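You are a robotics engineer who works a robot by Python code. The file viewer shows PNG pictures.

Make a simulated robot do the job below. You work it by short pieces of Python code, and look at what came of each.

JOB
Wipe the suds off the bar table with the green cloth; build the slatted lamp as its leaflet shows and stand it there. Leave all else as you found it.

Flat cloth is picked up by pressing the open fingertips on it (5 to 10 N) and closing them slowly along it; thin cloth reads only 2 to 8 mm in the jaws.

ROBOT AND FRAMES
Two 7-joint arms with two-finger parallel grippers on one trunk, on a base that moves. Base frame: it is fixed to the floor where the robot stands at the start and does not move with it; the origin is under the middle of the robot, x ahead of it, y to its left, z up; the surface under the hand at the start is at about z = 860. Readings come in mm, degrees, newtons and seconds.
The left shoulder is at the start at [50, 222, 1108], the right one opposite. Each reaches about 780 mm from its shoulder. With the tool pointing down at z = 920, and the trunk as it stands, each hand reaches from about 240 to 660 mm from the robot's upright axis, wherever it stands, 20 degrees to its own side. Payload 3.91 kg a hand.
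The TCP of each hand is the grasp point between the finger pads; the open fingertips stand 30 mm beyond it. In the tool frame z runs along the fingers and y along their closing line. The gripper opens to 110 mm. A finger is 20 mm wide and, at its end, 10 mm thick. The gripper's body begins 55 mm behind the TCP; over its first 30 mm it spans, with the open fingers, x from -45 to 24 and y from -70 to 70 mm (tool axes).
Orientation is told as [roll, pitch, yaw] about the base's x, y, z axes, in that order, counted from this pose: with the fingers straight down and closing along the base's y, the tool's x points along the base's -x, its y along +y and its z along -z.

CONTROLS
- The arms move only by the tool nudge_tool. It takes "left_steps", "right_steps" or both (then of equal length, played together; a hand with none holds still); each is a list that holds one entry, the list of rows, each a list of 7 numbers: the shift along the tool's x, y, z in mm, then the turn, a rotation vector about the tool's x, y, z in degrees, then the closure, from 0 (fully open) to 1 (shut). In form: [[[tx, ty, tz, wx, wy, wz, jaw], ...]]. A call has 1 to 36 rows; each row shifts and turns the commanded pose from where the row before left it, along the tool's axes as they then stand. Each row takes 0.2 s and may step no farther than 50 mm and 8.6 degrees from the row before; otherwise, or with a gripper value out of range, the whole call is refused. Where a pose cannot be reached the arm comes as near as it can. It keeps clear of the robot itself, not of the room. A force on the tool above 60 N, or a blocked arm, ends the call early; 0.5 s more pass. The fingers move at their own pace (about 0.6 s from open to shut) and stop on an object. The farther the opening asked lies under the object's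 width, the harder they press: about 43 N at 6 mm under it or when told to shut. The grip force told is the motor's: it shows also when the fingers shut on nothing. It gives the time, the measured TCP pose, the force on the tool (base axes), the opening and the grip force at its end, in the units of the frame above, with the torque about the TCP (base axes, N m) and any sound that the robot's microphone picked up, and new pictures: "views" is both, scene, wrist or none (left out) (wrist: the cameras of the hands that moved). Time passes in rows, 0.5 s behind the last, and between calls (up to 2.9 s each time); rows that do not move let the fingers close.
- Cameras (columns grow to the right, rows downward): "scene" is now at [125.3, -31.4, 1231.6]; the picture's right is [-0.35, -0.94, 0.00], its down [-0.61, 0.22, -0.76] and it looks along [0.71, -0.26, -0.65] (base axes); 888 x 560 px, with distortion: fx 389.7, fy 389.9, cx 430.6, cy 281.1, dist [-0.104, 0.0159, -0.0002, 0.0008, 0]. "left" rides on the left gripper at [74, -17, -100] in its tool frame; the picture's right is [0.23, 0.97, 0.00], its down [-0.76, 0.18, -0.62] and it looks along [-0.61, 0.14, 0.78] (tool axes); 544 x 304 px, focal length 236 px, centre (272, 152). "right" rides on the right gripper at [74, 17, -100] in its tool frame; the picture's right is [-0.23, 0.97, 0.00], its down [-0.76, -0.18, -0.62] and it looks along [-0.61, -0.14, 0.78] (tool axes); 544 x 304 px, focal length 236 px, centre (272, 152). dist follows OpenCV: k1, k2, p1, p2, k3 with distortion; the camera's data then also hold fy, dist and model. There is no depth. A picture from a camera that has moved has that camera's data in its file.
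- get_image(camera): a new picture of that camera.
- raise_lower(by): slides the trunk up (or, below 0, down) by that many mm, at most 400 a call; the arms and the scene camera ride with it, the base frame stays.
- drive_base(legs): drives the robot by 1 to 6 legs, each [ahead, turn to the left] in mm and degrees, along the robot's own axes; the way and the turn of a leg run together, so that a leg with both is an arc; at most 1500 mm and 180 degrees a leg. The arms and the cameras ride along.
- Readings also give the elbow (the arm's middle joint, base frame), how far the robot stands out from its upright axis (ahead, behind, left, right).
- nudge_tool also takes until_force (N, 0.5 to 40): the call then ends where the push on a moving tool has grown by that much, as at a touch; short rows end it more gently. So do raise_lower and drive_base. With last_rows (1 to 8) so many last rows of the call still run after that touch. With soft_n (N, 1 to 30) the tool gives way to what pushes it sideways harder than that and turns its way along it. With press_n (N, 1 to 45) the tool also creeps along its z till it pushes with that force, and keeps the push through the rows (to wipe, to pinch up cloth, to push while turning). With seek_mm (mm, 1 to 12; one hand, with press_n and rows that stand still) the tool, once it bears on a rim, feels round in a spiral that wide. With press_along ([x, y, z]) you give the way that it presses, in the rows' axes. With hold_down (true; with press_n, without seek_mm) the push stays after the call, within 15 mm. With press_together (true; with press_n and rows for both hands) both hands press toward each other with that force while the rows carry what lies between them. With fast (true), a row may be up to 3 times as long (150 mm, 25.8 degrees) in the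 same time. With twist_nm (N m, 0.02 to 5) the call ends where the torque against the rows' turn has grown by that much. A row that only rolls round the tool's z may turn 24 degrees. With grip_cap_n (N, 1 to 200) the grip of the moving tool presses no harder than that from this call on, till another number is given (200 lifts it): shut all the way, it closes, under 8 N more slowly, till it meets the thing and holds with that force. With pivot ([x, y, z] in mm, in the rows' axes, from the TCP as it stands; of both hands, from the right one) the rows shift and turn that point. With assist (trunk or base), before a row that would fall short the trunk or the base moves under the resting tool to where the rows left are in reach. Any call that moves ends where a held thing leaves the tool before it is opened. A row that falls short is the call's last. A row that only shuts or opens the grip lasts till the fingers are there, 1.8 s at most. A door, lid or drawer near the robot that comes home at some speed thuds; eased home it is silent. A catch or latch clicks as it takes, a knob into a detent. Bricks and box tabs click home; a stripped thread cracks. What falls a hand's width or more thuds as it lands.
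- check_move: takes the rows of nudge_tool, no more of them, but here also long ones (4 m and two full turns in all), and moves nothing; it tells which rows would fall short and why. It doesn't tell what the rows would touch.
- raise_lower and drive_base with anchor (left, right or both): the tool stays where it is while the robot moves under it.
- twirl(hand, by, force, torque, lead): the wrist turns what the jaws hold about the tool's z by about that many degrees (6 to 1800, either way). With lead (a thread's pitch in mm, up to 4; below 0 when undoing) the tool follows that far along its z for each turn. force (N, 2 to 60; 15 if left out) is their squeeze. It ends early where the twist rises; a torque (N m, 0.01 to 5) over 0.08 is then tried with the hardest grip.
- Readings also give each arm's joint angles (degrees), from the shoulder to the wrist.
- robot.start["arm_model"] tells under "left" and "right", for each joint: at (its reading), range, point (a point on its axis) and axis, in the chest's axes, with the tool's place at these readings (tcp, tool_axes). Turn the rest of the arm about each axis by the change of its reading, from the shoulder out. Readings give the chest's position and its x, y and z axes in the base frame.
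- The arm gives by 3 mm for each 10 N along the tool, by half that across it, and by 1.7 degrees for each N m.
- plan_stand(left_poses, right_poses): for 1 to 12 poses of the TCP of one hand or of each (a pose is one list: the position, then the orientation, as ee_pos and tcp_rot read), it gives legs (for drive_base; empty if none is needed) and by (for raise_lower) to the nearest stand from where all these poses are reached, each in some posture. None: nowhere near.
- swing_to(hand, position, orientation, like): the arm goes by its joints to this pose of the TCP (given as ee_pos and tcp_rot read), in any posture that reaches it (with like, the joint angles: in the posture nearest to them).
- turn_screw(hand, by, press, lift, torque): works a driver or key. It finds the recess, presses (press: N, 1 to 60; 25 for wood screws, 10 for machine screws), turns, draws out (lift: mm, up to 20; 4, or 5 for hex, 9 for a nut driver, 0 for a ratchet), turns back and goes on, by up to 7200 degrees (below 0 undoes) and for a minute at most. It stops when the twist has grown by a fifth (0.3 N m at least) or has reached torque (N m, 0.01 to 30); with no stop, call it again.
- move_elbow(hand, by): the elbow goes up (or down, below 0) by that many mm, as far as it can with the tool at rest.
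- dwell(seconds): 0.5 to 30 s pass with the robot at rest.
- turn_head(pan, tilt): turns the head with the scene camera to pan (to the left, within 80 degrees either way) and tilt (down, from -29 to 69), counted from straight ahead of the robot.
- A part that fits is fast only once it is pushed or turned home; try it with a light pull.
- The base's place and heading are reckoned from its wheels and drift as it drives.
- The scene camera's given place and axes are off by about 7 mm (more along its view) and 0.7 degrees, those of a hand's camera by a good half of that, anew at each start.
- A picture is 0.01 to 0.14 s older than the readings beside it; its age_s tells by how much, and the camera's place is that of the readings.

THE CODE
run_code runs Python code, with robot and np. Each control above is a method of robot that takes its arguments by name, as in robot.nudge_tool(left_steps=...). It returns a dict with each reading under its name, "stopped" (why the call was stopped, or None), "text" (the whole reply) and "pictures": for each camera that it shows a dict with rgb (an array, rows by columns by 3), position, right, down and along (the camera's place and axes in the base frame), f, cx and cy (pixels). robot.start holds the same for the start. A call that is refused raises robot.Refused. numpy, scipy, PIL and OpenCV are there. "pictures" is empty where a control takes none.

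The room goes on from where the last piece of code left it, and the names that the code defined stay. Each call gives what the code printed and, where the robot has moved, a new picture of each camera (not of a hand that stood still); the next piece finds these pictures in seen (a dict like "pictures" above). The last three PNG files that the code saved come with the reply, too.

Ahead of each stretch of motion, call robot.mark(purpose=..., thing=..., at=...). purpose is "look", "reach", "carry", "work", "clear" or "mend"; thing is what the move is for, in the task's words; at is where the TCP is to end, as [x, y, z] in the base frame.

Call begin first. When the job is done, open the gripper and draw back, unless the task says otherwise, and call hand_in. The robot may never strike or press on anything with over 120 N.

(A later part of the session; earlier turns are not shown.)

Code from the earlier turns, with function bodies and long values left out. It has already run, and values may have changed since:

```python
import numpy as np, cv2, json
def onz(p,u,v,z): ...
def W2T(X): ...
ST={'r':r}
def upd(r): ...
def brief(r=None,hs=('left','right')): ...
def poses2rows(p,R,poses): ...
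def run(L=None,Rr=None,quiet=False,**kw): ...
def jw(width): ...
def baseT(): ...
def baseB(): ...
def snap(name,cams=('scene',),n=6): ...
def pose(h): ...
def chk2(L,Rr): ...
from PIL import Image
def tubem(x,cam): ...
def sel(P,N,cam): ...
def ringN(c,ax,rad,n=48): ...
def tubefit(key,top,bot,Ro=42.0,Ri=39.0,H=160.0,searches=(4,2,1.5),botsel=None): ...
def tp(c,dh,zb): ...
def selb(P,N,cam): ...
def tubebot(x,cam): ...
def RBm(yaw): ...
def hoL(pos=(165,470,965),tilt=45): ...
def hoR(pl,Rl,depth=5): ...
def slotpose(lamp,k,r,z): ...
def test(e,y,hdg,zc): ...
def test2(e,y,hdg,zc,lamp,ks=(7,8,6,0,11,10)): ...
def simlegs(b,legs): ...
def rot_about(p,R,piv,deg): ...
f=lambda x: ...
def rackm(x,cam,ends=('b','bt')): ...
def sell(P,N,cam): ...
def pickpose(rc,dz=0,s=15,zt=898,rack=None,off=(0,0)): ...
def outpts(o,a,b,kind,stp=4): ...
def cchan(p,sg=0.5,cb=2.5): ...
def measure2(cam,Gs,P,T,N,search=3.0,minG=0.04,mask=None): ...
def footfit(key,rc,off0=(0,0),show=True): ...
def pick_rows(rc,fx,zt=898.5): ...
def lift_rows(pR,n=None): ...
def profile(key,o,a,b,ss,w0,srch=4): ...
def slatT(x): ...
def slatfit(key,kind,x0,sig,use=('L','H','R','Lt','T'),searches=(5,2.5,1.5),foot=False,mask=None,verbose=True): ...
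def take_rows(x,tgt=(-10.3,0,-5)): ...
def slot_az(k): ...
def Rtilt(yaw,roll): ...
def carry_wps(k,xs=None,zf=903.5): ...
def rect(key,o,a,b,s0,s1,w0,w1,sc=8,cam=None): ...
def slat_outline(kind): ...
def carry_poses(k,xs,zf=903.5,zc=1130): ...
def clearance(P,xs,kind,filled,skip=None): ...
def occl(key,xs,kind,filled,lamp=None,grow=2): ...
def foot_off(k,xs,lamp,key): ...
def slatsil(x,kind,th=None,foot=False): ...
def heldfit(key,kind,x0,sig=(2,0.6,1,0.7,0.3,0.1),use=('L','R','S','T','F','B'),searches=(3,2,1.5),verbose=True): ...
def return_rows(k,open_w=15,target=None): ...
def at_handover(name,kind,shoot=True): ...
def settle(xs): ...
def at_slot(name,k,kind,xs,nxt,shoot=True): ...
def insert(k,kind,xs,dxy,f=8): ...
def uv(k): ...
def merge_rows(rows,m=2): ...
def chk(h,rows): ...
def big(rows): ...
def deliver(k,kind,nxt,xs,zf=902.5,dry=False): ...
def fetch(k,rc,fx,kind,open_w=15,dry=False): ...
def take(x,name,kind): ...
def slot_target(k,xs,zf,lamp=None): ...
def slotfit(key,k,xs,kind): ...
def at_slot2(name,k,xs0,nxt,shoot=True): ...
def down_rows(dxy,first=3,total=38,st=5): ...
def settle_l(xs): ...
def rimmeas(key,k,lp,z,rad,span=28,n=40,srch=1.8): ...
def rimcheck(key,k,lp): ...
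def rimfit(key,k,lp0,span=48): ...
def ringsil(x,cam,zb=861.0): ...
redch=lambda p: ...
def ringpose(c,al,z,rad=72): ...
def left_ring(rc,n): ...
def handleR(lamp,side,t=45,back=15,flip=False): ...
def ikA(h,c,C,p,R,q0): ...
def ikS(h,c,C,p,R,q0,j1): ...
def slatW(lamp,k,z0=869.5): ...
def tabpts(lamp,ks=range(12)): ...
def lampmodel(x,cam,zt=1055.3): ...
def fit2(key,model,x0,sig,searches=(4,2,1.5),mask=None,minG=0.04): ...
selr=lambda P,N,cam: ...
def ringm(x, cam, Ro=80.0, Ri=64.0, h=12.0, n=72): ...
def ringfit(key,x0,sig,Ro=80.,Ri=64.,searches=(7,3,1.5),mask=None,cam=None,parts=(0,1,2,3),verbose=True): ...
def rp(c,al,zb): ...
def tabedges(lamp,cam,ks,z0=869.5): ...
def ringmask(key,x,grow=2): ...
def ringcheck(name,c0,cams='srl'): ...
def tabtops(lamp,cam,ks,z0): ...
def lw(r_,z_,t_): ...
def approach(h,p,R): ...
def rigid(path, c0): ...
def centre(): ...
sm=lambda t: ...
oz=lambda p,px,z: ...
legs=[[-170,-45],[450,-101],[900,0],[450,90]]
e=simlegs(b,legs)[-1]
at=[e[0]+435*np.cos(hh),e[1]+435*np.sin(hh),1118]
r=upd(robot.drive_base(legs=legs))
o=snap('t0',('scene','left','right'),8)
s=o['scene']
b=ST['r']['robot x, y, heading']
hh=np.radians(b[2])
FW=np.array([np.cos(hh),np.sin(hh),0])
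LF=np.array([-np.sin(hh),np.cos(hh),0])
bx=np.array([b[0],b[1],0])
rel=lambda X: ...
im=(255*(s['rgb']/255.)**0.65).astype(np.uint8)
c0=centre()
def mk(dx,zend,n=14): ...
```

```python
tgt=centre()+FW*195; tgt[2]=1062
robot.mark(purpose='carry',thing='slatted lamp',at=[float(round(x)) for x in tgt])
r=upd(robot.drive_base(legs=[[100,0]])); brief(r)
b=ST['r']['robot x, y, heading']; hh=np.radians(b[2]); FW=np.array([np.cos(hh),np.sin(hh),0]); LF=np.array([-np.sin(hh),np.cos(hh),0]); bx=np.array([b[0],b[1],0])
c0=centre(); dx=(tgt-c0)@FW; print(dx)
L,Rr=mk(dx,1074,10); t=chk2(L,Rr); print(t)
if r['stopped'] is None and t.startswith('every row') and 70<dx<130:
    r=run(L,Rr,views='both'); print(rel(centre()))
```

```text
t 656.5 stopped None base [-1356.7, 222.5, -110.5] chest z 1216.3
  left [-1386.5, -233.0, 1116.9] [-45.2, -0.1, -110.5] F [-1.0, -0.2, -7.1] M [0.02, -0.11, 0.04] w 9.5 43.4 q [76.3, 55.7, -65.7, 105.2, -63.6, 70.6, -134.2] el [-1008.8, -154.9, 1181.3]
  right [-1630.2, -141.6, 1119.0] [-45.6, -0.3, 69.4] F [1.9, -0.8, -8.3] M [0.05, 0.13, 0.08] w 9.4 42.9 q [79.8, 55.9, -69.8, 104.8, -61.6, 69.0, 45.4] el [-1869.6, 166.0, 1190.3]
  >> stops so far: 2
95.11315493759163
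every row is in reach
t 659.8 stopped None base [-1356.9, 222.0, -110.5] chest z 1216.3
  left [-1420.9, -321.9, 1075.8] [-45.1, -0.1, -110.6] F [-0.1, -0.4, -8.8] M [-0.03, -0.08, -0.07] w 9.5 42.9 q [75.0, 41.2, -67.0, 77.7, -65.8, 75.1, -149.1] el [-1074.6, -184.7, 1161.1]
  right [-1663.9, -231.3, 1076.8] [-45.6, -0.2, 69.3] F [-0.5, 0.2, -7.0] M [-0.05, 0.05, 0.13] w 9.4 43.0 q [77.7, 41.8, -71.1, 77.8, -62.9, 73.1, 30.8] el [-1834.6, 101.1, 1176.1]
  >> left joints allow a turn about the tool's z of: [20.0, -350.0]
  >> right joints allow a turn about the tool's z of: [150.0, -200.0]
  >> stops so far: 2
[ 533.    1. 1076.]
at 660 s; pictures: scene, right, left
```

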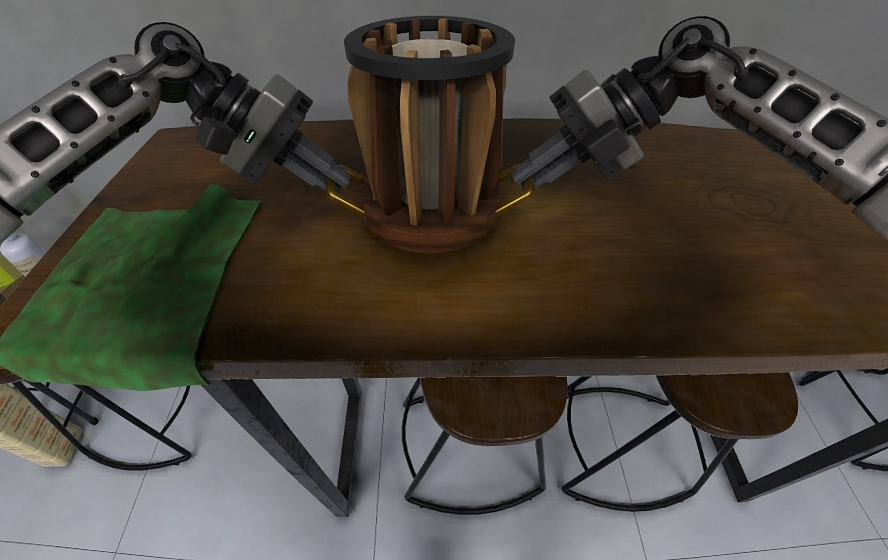

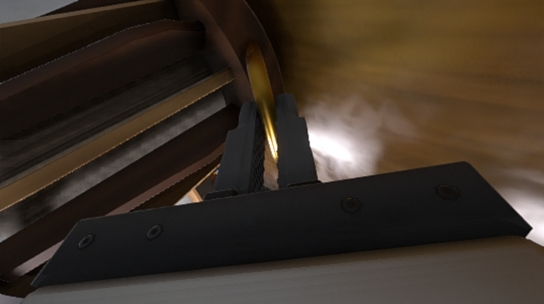

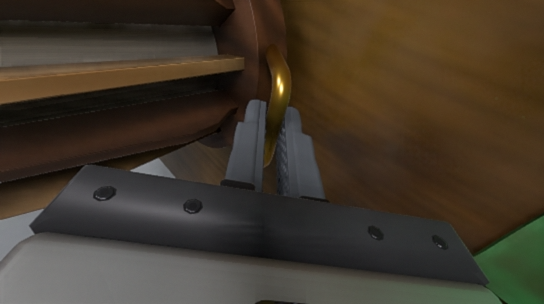

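```python
c0=centre()
zs=[-4,-8,-10.5,-12.5,-14,-15.5,-17,-18.5,-20,-21.5]
L,Rr=rigid([(np.array([0,0,z]),0) for z in zs],c0); t=chk2(L,Rr); print(t)
r=run(L,Rr,until_force=6,views='both'); print(rel(centre()))
```

```text
every row is in reach
t 661.7 stopped stopped in row 7 (left hand): the force on the tool changed by as much as was asked; the commanded pose now lies on the row's line, as far along as the tool got base [-1356.9, 222.0, -110.5] chest z 1216.3
  left [-1419.4, -320.8, 1061.5] [-45.4, -0.4, -110.5] F [-2.4, 0.1, -4.1] M [-0.1, 0.04, -0.01] w 9.5 43.2 q [73.4, 41.5, -67.0, 78.0, -66.3, 73.7, -150.0] el [-1072.3, -181.9, 1157.0]
  right [-1663.2, -231.4, 1064.2] [-45.7, 0.1, 69.4] F [-0.4, -1.3, -5.8] M [-0.23, 0.07, 0.09] w 9.4 42.6 q [76.2, 41.8, -71.2, 77.8, -63.4, 71.9, 29.6] el [-1835.1, 102.6, 1168.4]
  >> left joints allow a turn about the tool's z of: [20.0, -360.0]
  >> right joints allow a turn about the tool's z of: [150.0, -200.0]
  >> stops so far: 2
  >> stopped in row 7 (left hand): the force on the tool changed by as much as was asked; the commanded pose now lies on the row's line, as far along as the tool got
[ 532.    2. 1063.]
at 662 s; pictures: scene, right, left
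```

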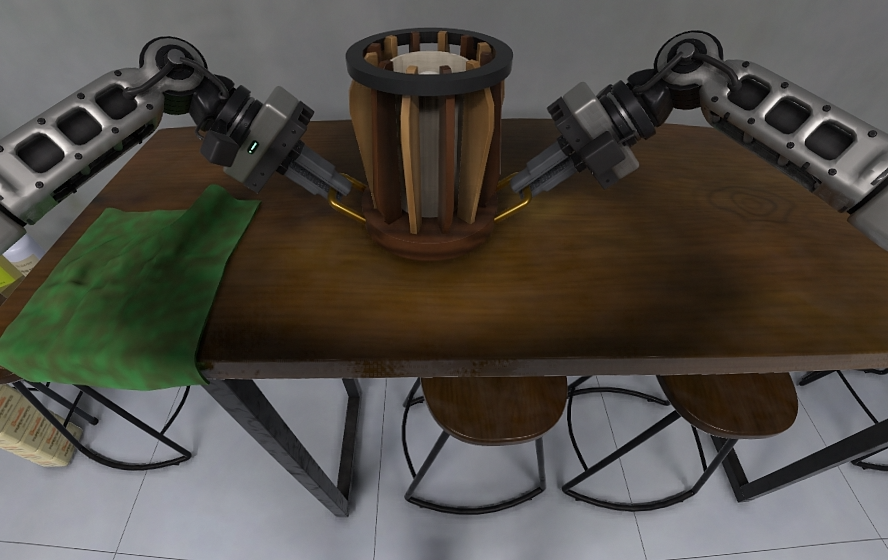

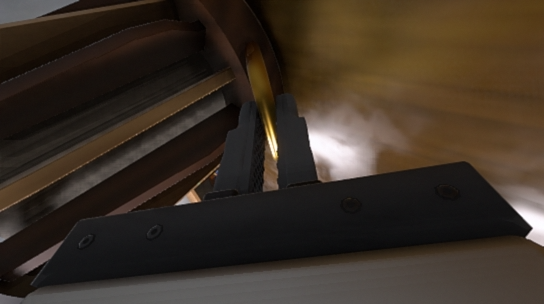

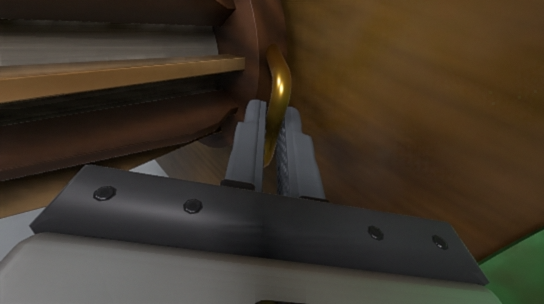

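```python
def dn(h,d):
    p0,Q0=pose(h); v=Q0.T@np.array([0,0,-d]); return [[*v.tolist(),0,0,0,1.0],[0,0,0,0,0,0,1.0],[0,0,0,0,0,0,1.0]]
r=run(dn('left',1.2),dn('right',1.7))
def away(h,sgn):
    p0,Q0=pose(h); z=Q0[:,2]
    # Bezier: first straight back along the fingers, then out and toward the robot
    P=[p0,p0-z*110,p0-z*150-FW*20,p0-z*150-FW*110+LF*sgn*20]
    n=11; ps=[(p0,Q0,jw(30)),(p0,Q0,jw(30))]
    for i in range(1,n+1):
        t=i/n; t=t*t*(3-2*t)
        x=(1-t)**3*P[0]+3*(1-t)**2*t*P[1]+3*(1-t)*t*t*P[2]+t**3*P[3]
        d=np.linalg.norm(x-p0); w=30 if d<75 else min(110,30+(d-75)*0.9)
        ps.append((x,Q0,jw(w)))
    return poses2rows(p0,Q0,ps),ps[-1][0]
(L,eL),(Rr,eR)=away('left',1),away('right',-1)
print(np.round(L,2)); print(np.round(Rr,2)); print(chk2(L,Rr)); print(rel(eL),rel(eR))
```

```text
t 662.4 stopped None base [-1356.9, 222.0, -110.5] chest z 1216.4
  left [-1419.3, -320.7, 1061.5] [-45.4, -0.4, -110.5] F [-3.2, -2.7, -2.6] M [-0.08, 0.0, 0.01] w 9.5 43.0 q [73.4, 41.6, -67.0, 78.1, -66.4, 73.7, -149.9] el [-1072.3, -181.9, 1157.0]
  right [-1663.1, -231.5, 1064.2] [-45.7, 0.0, 69.4] F [-0.2, 0.2, -2.8] M [-0.2, 0.09, 0.14] w 9.4 43.1 q [76.2, 41.8, -71.2, 77.7, -63.3, 71.9, 29.6] el [-1835.1, 102.6, 1168.4]
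  >> left joints allow a turn about the tool's z of: [20.0, -360.0]
  >> right joints allow a turn about the tool's z of: [150.0, -200.0]
  >> stops so far: 2
[[  0.    0.    0.    0.    0.    0.    0.7]
 [  0.    0.    0.    0.    0.    0.    0.7]
 [  0.    0.   -7.6   0.    0.    0.    0.7]
 [  0.5   0.  -19.6   0.    0.    0.    0.7]
 [  1.8   0.1 -26.3   0.    0.    0.    0.7]
 [  4.5   0.3 -27.9   0.    0.    0.    0.7]
 [  8.4   0.7 -25.6   0.    0.    0.    0.5]
 [ 13.3   1.4 -20.9   0.    0.    0.    0.3]
 [ 17.9   2.1 -15.5   0.    0.    0.    0.1]
 [ 20.9   2.8 -10.5   0.    0.    0.    0. ]
 [ 20.6   2.9  -6.4   0.    0.    0.    0. ]
 [ 15.8   2.3  -3.4   0.    0.    0.    0. ]
 [  6.2   0.9  -1.1   0.    0.    0.    0. ]]
[[  0.    0.    0.    0.    0.    0.    0.7]
 [  0.    0.    0.    0.    0.    0.    0.7]
 [ -0.    0.   -7.6   0.    0.    0.    0.7]
 [ -0.5   0.  -19.6   0.    0.    0.    0.7]
 [ -1.8   0.1 -26.3   0.    0.    0.    0.7]
 [ -4.5   0.3 -27.9   0.    0.    0.    0.7]
 [ -8.4   0.8 -25.5   0.    0.    0.    0.5]
 [-13.3   1.4 -20.9   0.    0.    0.    0.3]
 [-17.9   2.2 -15.4   0.    0.    0.    0.1]
 [-20.9   2.9 -10.4   0.    0.    0.    0. ]
 [-20.6   3.   -6.3   0.    0.    0.    0. ]
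 [-15.8   2.4  -3.3   0.    0.    0.    0. ]
 [ -6.2   1.   -1.1   0.    0.    0.    0. ]]
every row is in reach
[ 421.  259. 1167.] [ 422. -256. 1168.]
at 662 s; pictures: scene
```

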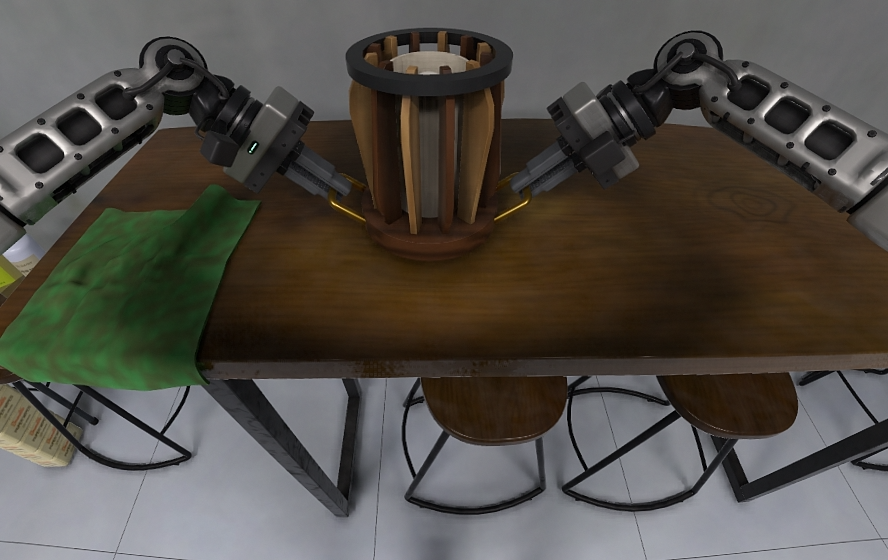

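```python
robot.mark(purpose='clear',thing='slatted lamp',at=[float(round(x)) for x in eR])
r=run(L,Rr,views='both')
```

```text
t 667.3 stopped None base [-1356.9, 222.0, -110.5] chest z 1216.9
  left [-1262.3, -262.1, 1166.7] [-45.4, -0.2, -110.4] F [0.0, -0.4, 0.5] M [0.0, 0.0, -0.01] w 109.9 0.0 q [75.7, 69.5, -56.1, 97.8, -52.7, 87.2, -147.1] el [-951.4, -110.0, 1197.8]
  right [-1744.2, -84.3, 1167.5] [-45.4, -0.2, 69.3] F [0.1, 0.2, 0.6] M [0.01, -0.01, -0.01] w 110.1 0.2 q [80.5, 69.9, -62.2, 97.7, -51.2, 85.8, 32.5] el [-1880.5, 235.9, 1206.2]
  >> left joints allow a turn about the tool's z of: [30.0, -330.0]
  >> right joints allow a turn about the tool's z of: [140.0, -210.0]
  >> stops so far: 2
at 667 s; pictures: scene, right, left
```

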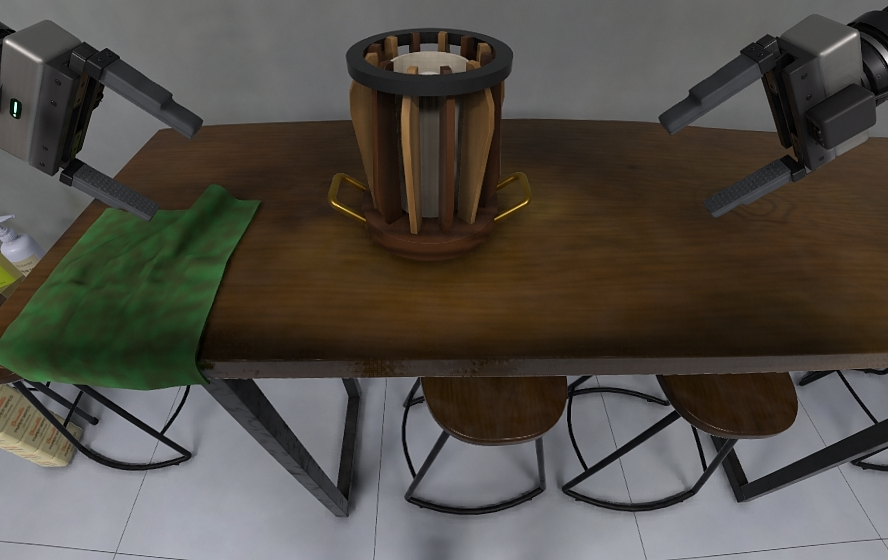

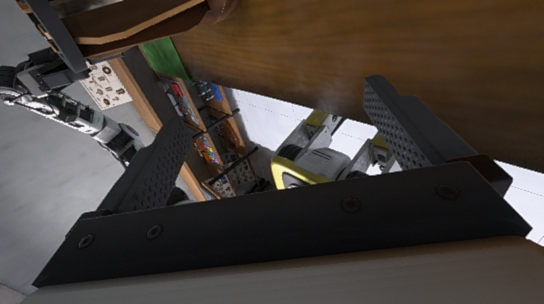

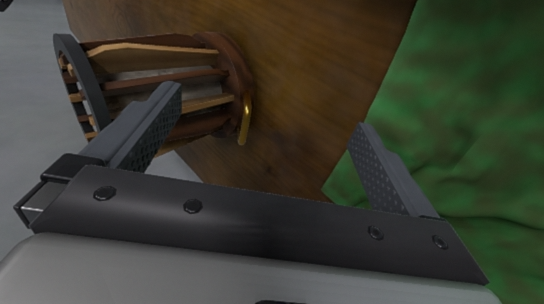

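```python
o=snap('t1',('scene','left','right'),10)
s=o['scene']
im=(255*(s['rgb']/255.)**0.62).astype(np.uint8)
Image.fromarray(cv2.resize(im[100:400],None,fx=2,fy=2,interpolation=cv2.INTER_CUBIC)).save('o.png')
a=cv2.resize(im[10:280,310:550],None,fx=3.4,fy=3.4,interpolation=cv2.INTER_CUBIC)
l=(255*(o['left']['rgb']/255.)**0.62).astype(np.uint8)[10:190,40:280]
l=cv2.resize(np.rot90(l,-1).copy(),None,fx=918/240,fy=918/240,interpolation=cv2.INTER_CUBIC)
Image.fromarray(np.hstack([a[:918],l[:918]])).save('o1.png')
Image.open('leaf.png').save('o2.png')
```

```text
at 667 s; pictures: o.png, o1.png, o2.png
```

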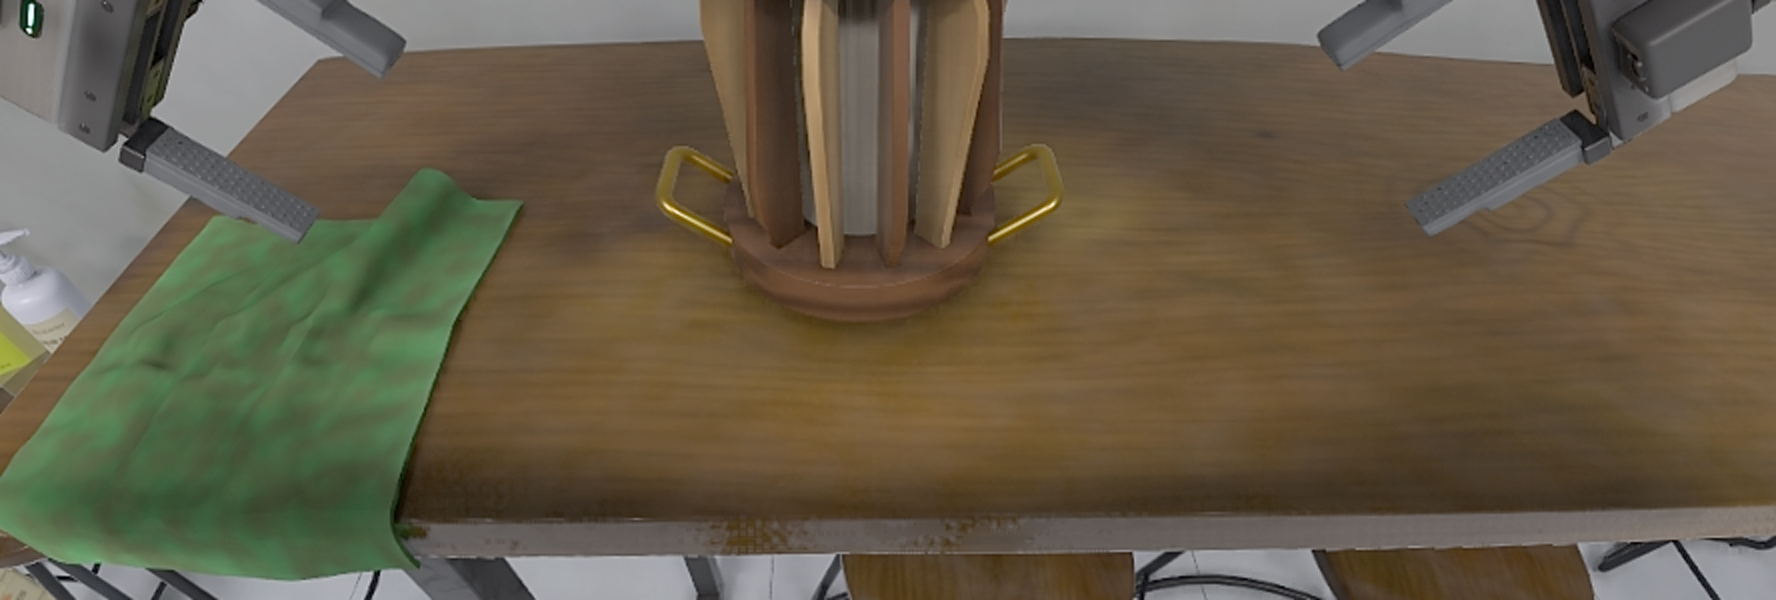

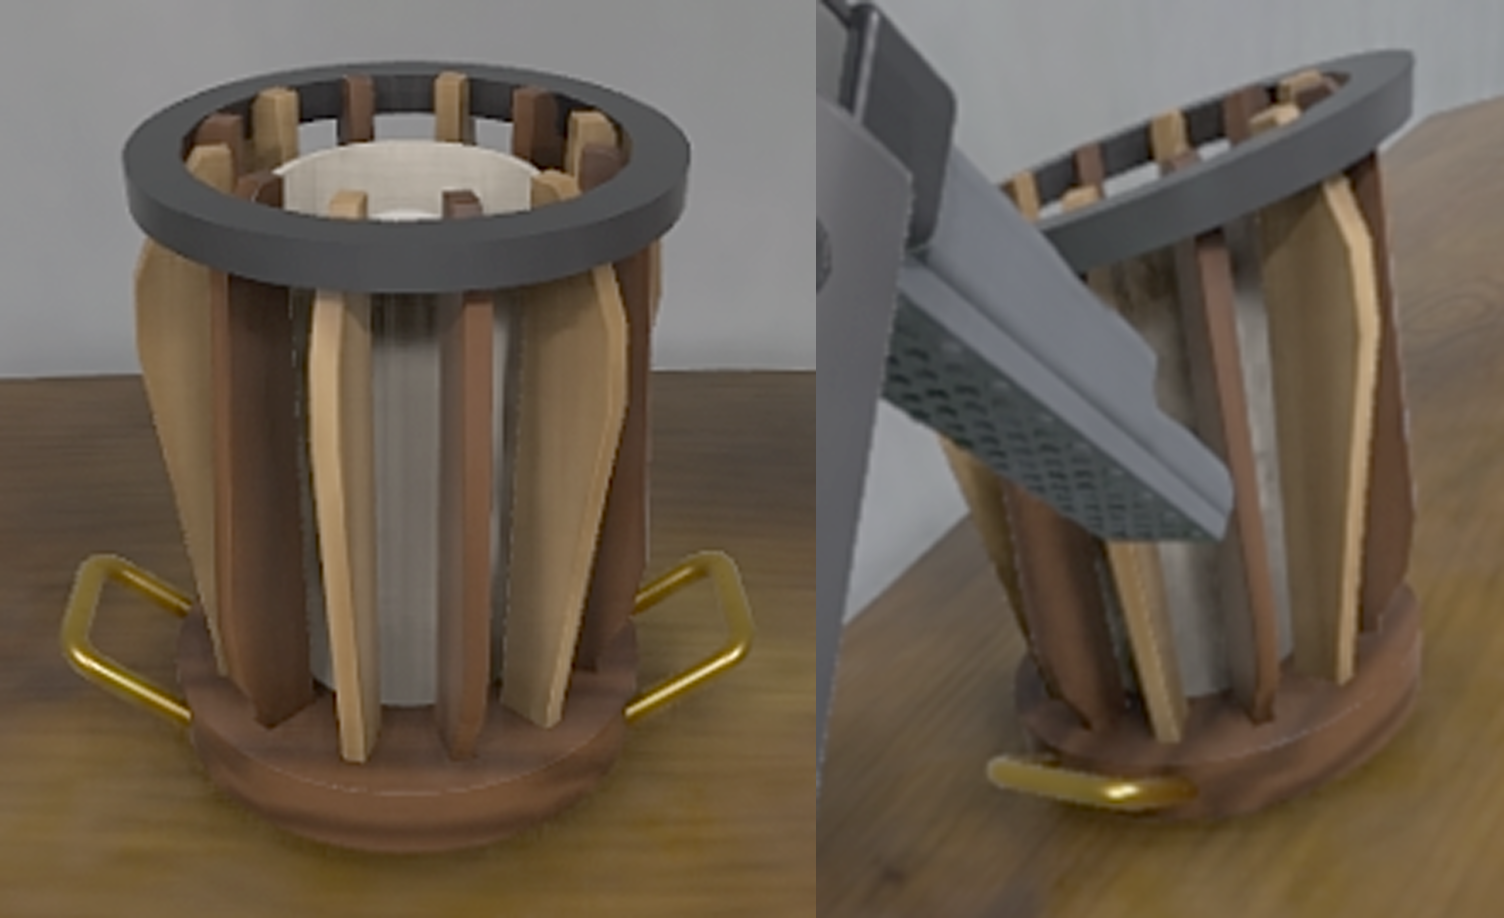

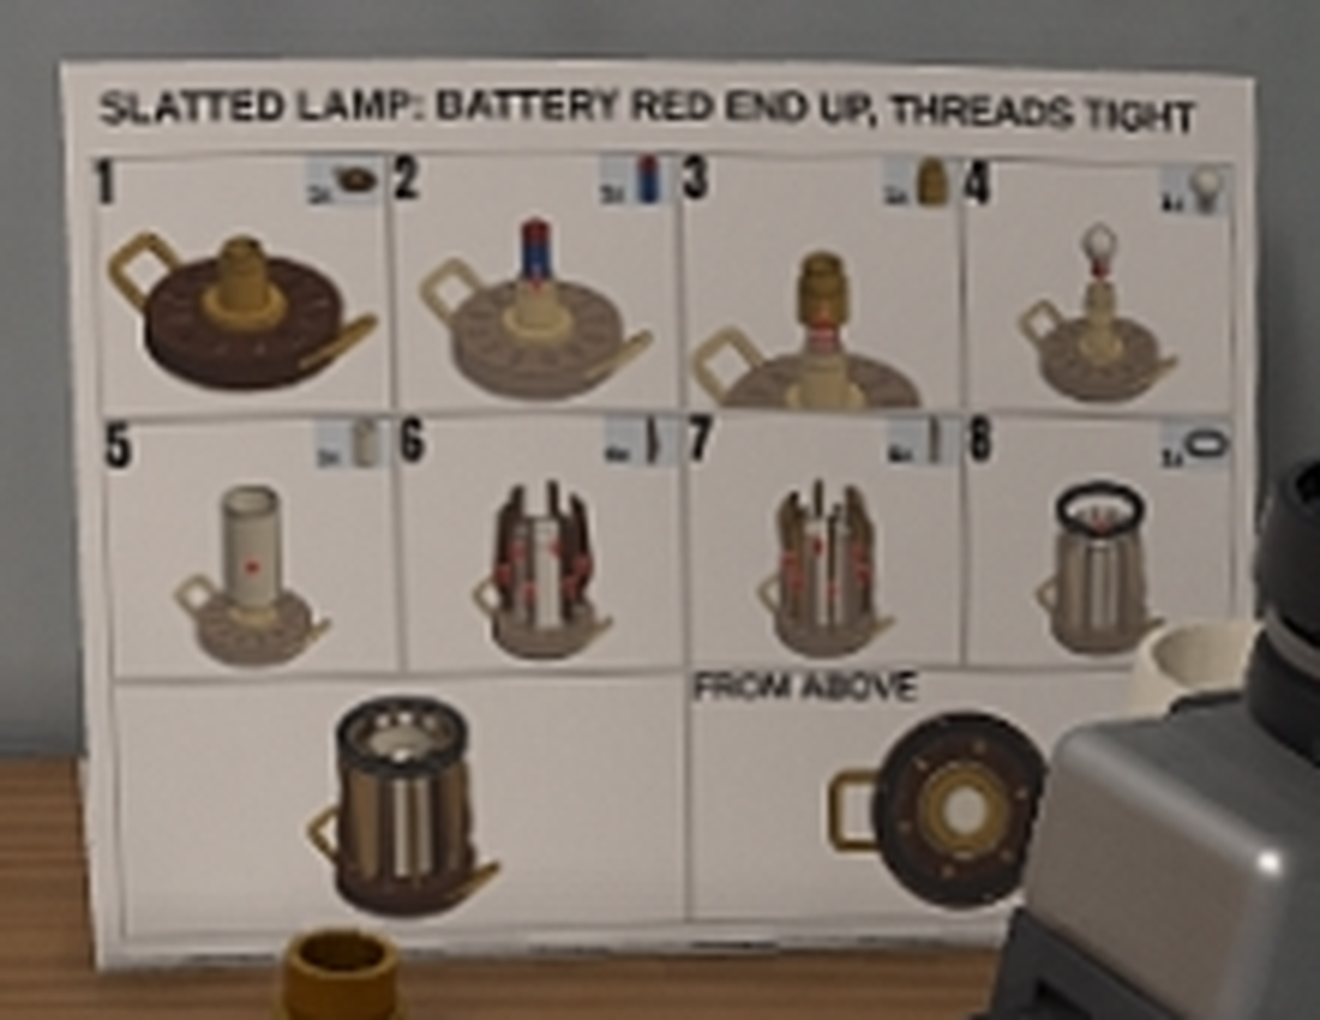

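```python
robot.mark(purpose='look',thing='bar table',at=[float(round(x)) for x in pose('right')[0]])
r=upd(robot.turn_head(pan=-50,tilt=32))
o=snap('t2',('scene',),10); s=o['scene']
im=(255*(s['rgb']/255.)**0.65).astype(np.uint8)
Image.fromarray(cv2.resize(im,None,fx=2,fy=2,interpolation=cv2.INTER_CUBIC)).save('o.png')
```

```text
at 669 s; pictures: scene, o.png
```

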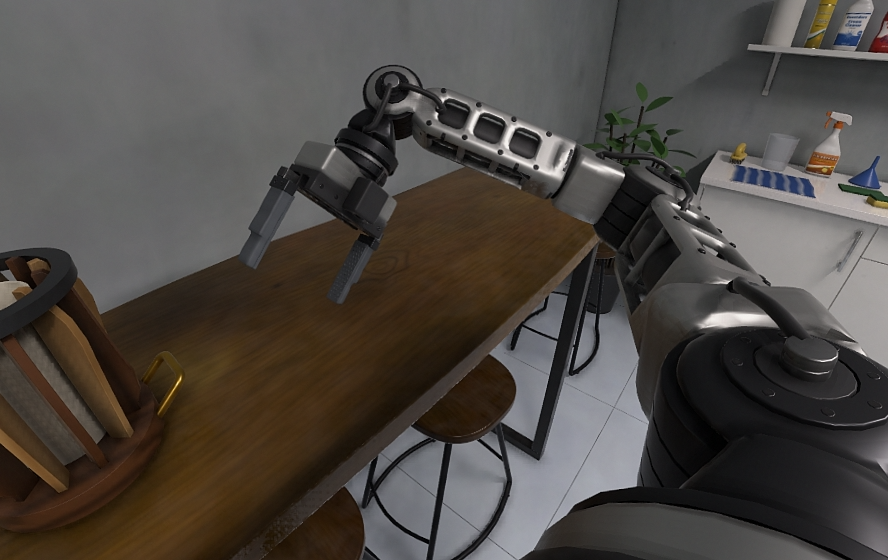

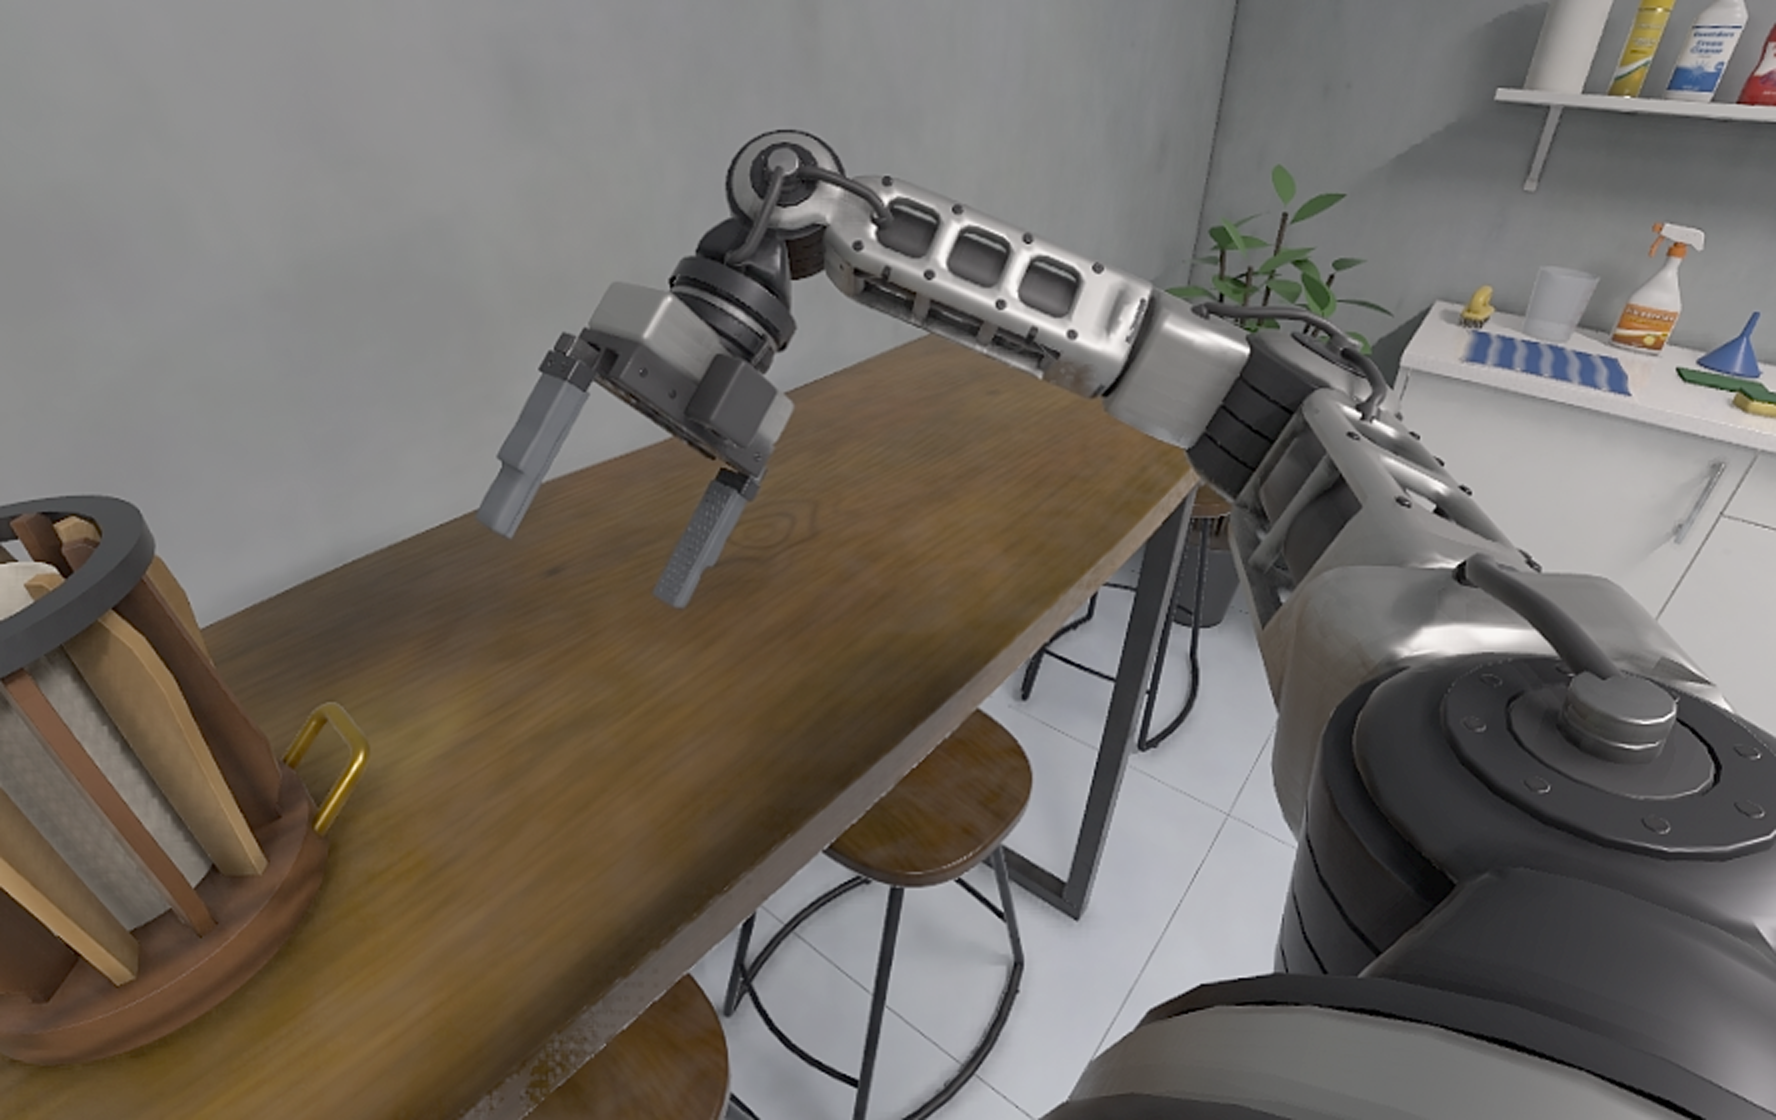

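Request:
hand_in()

```text
Handed in.
```

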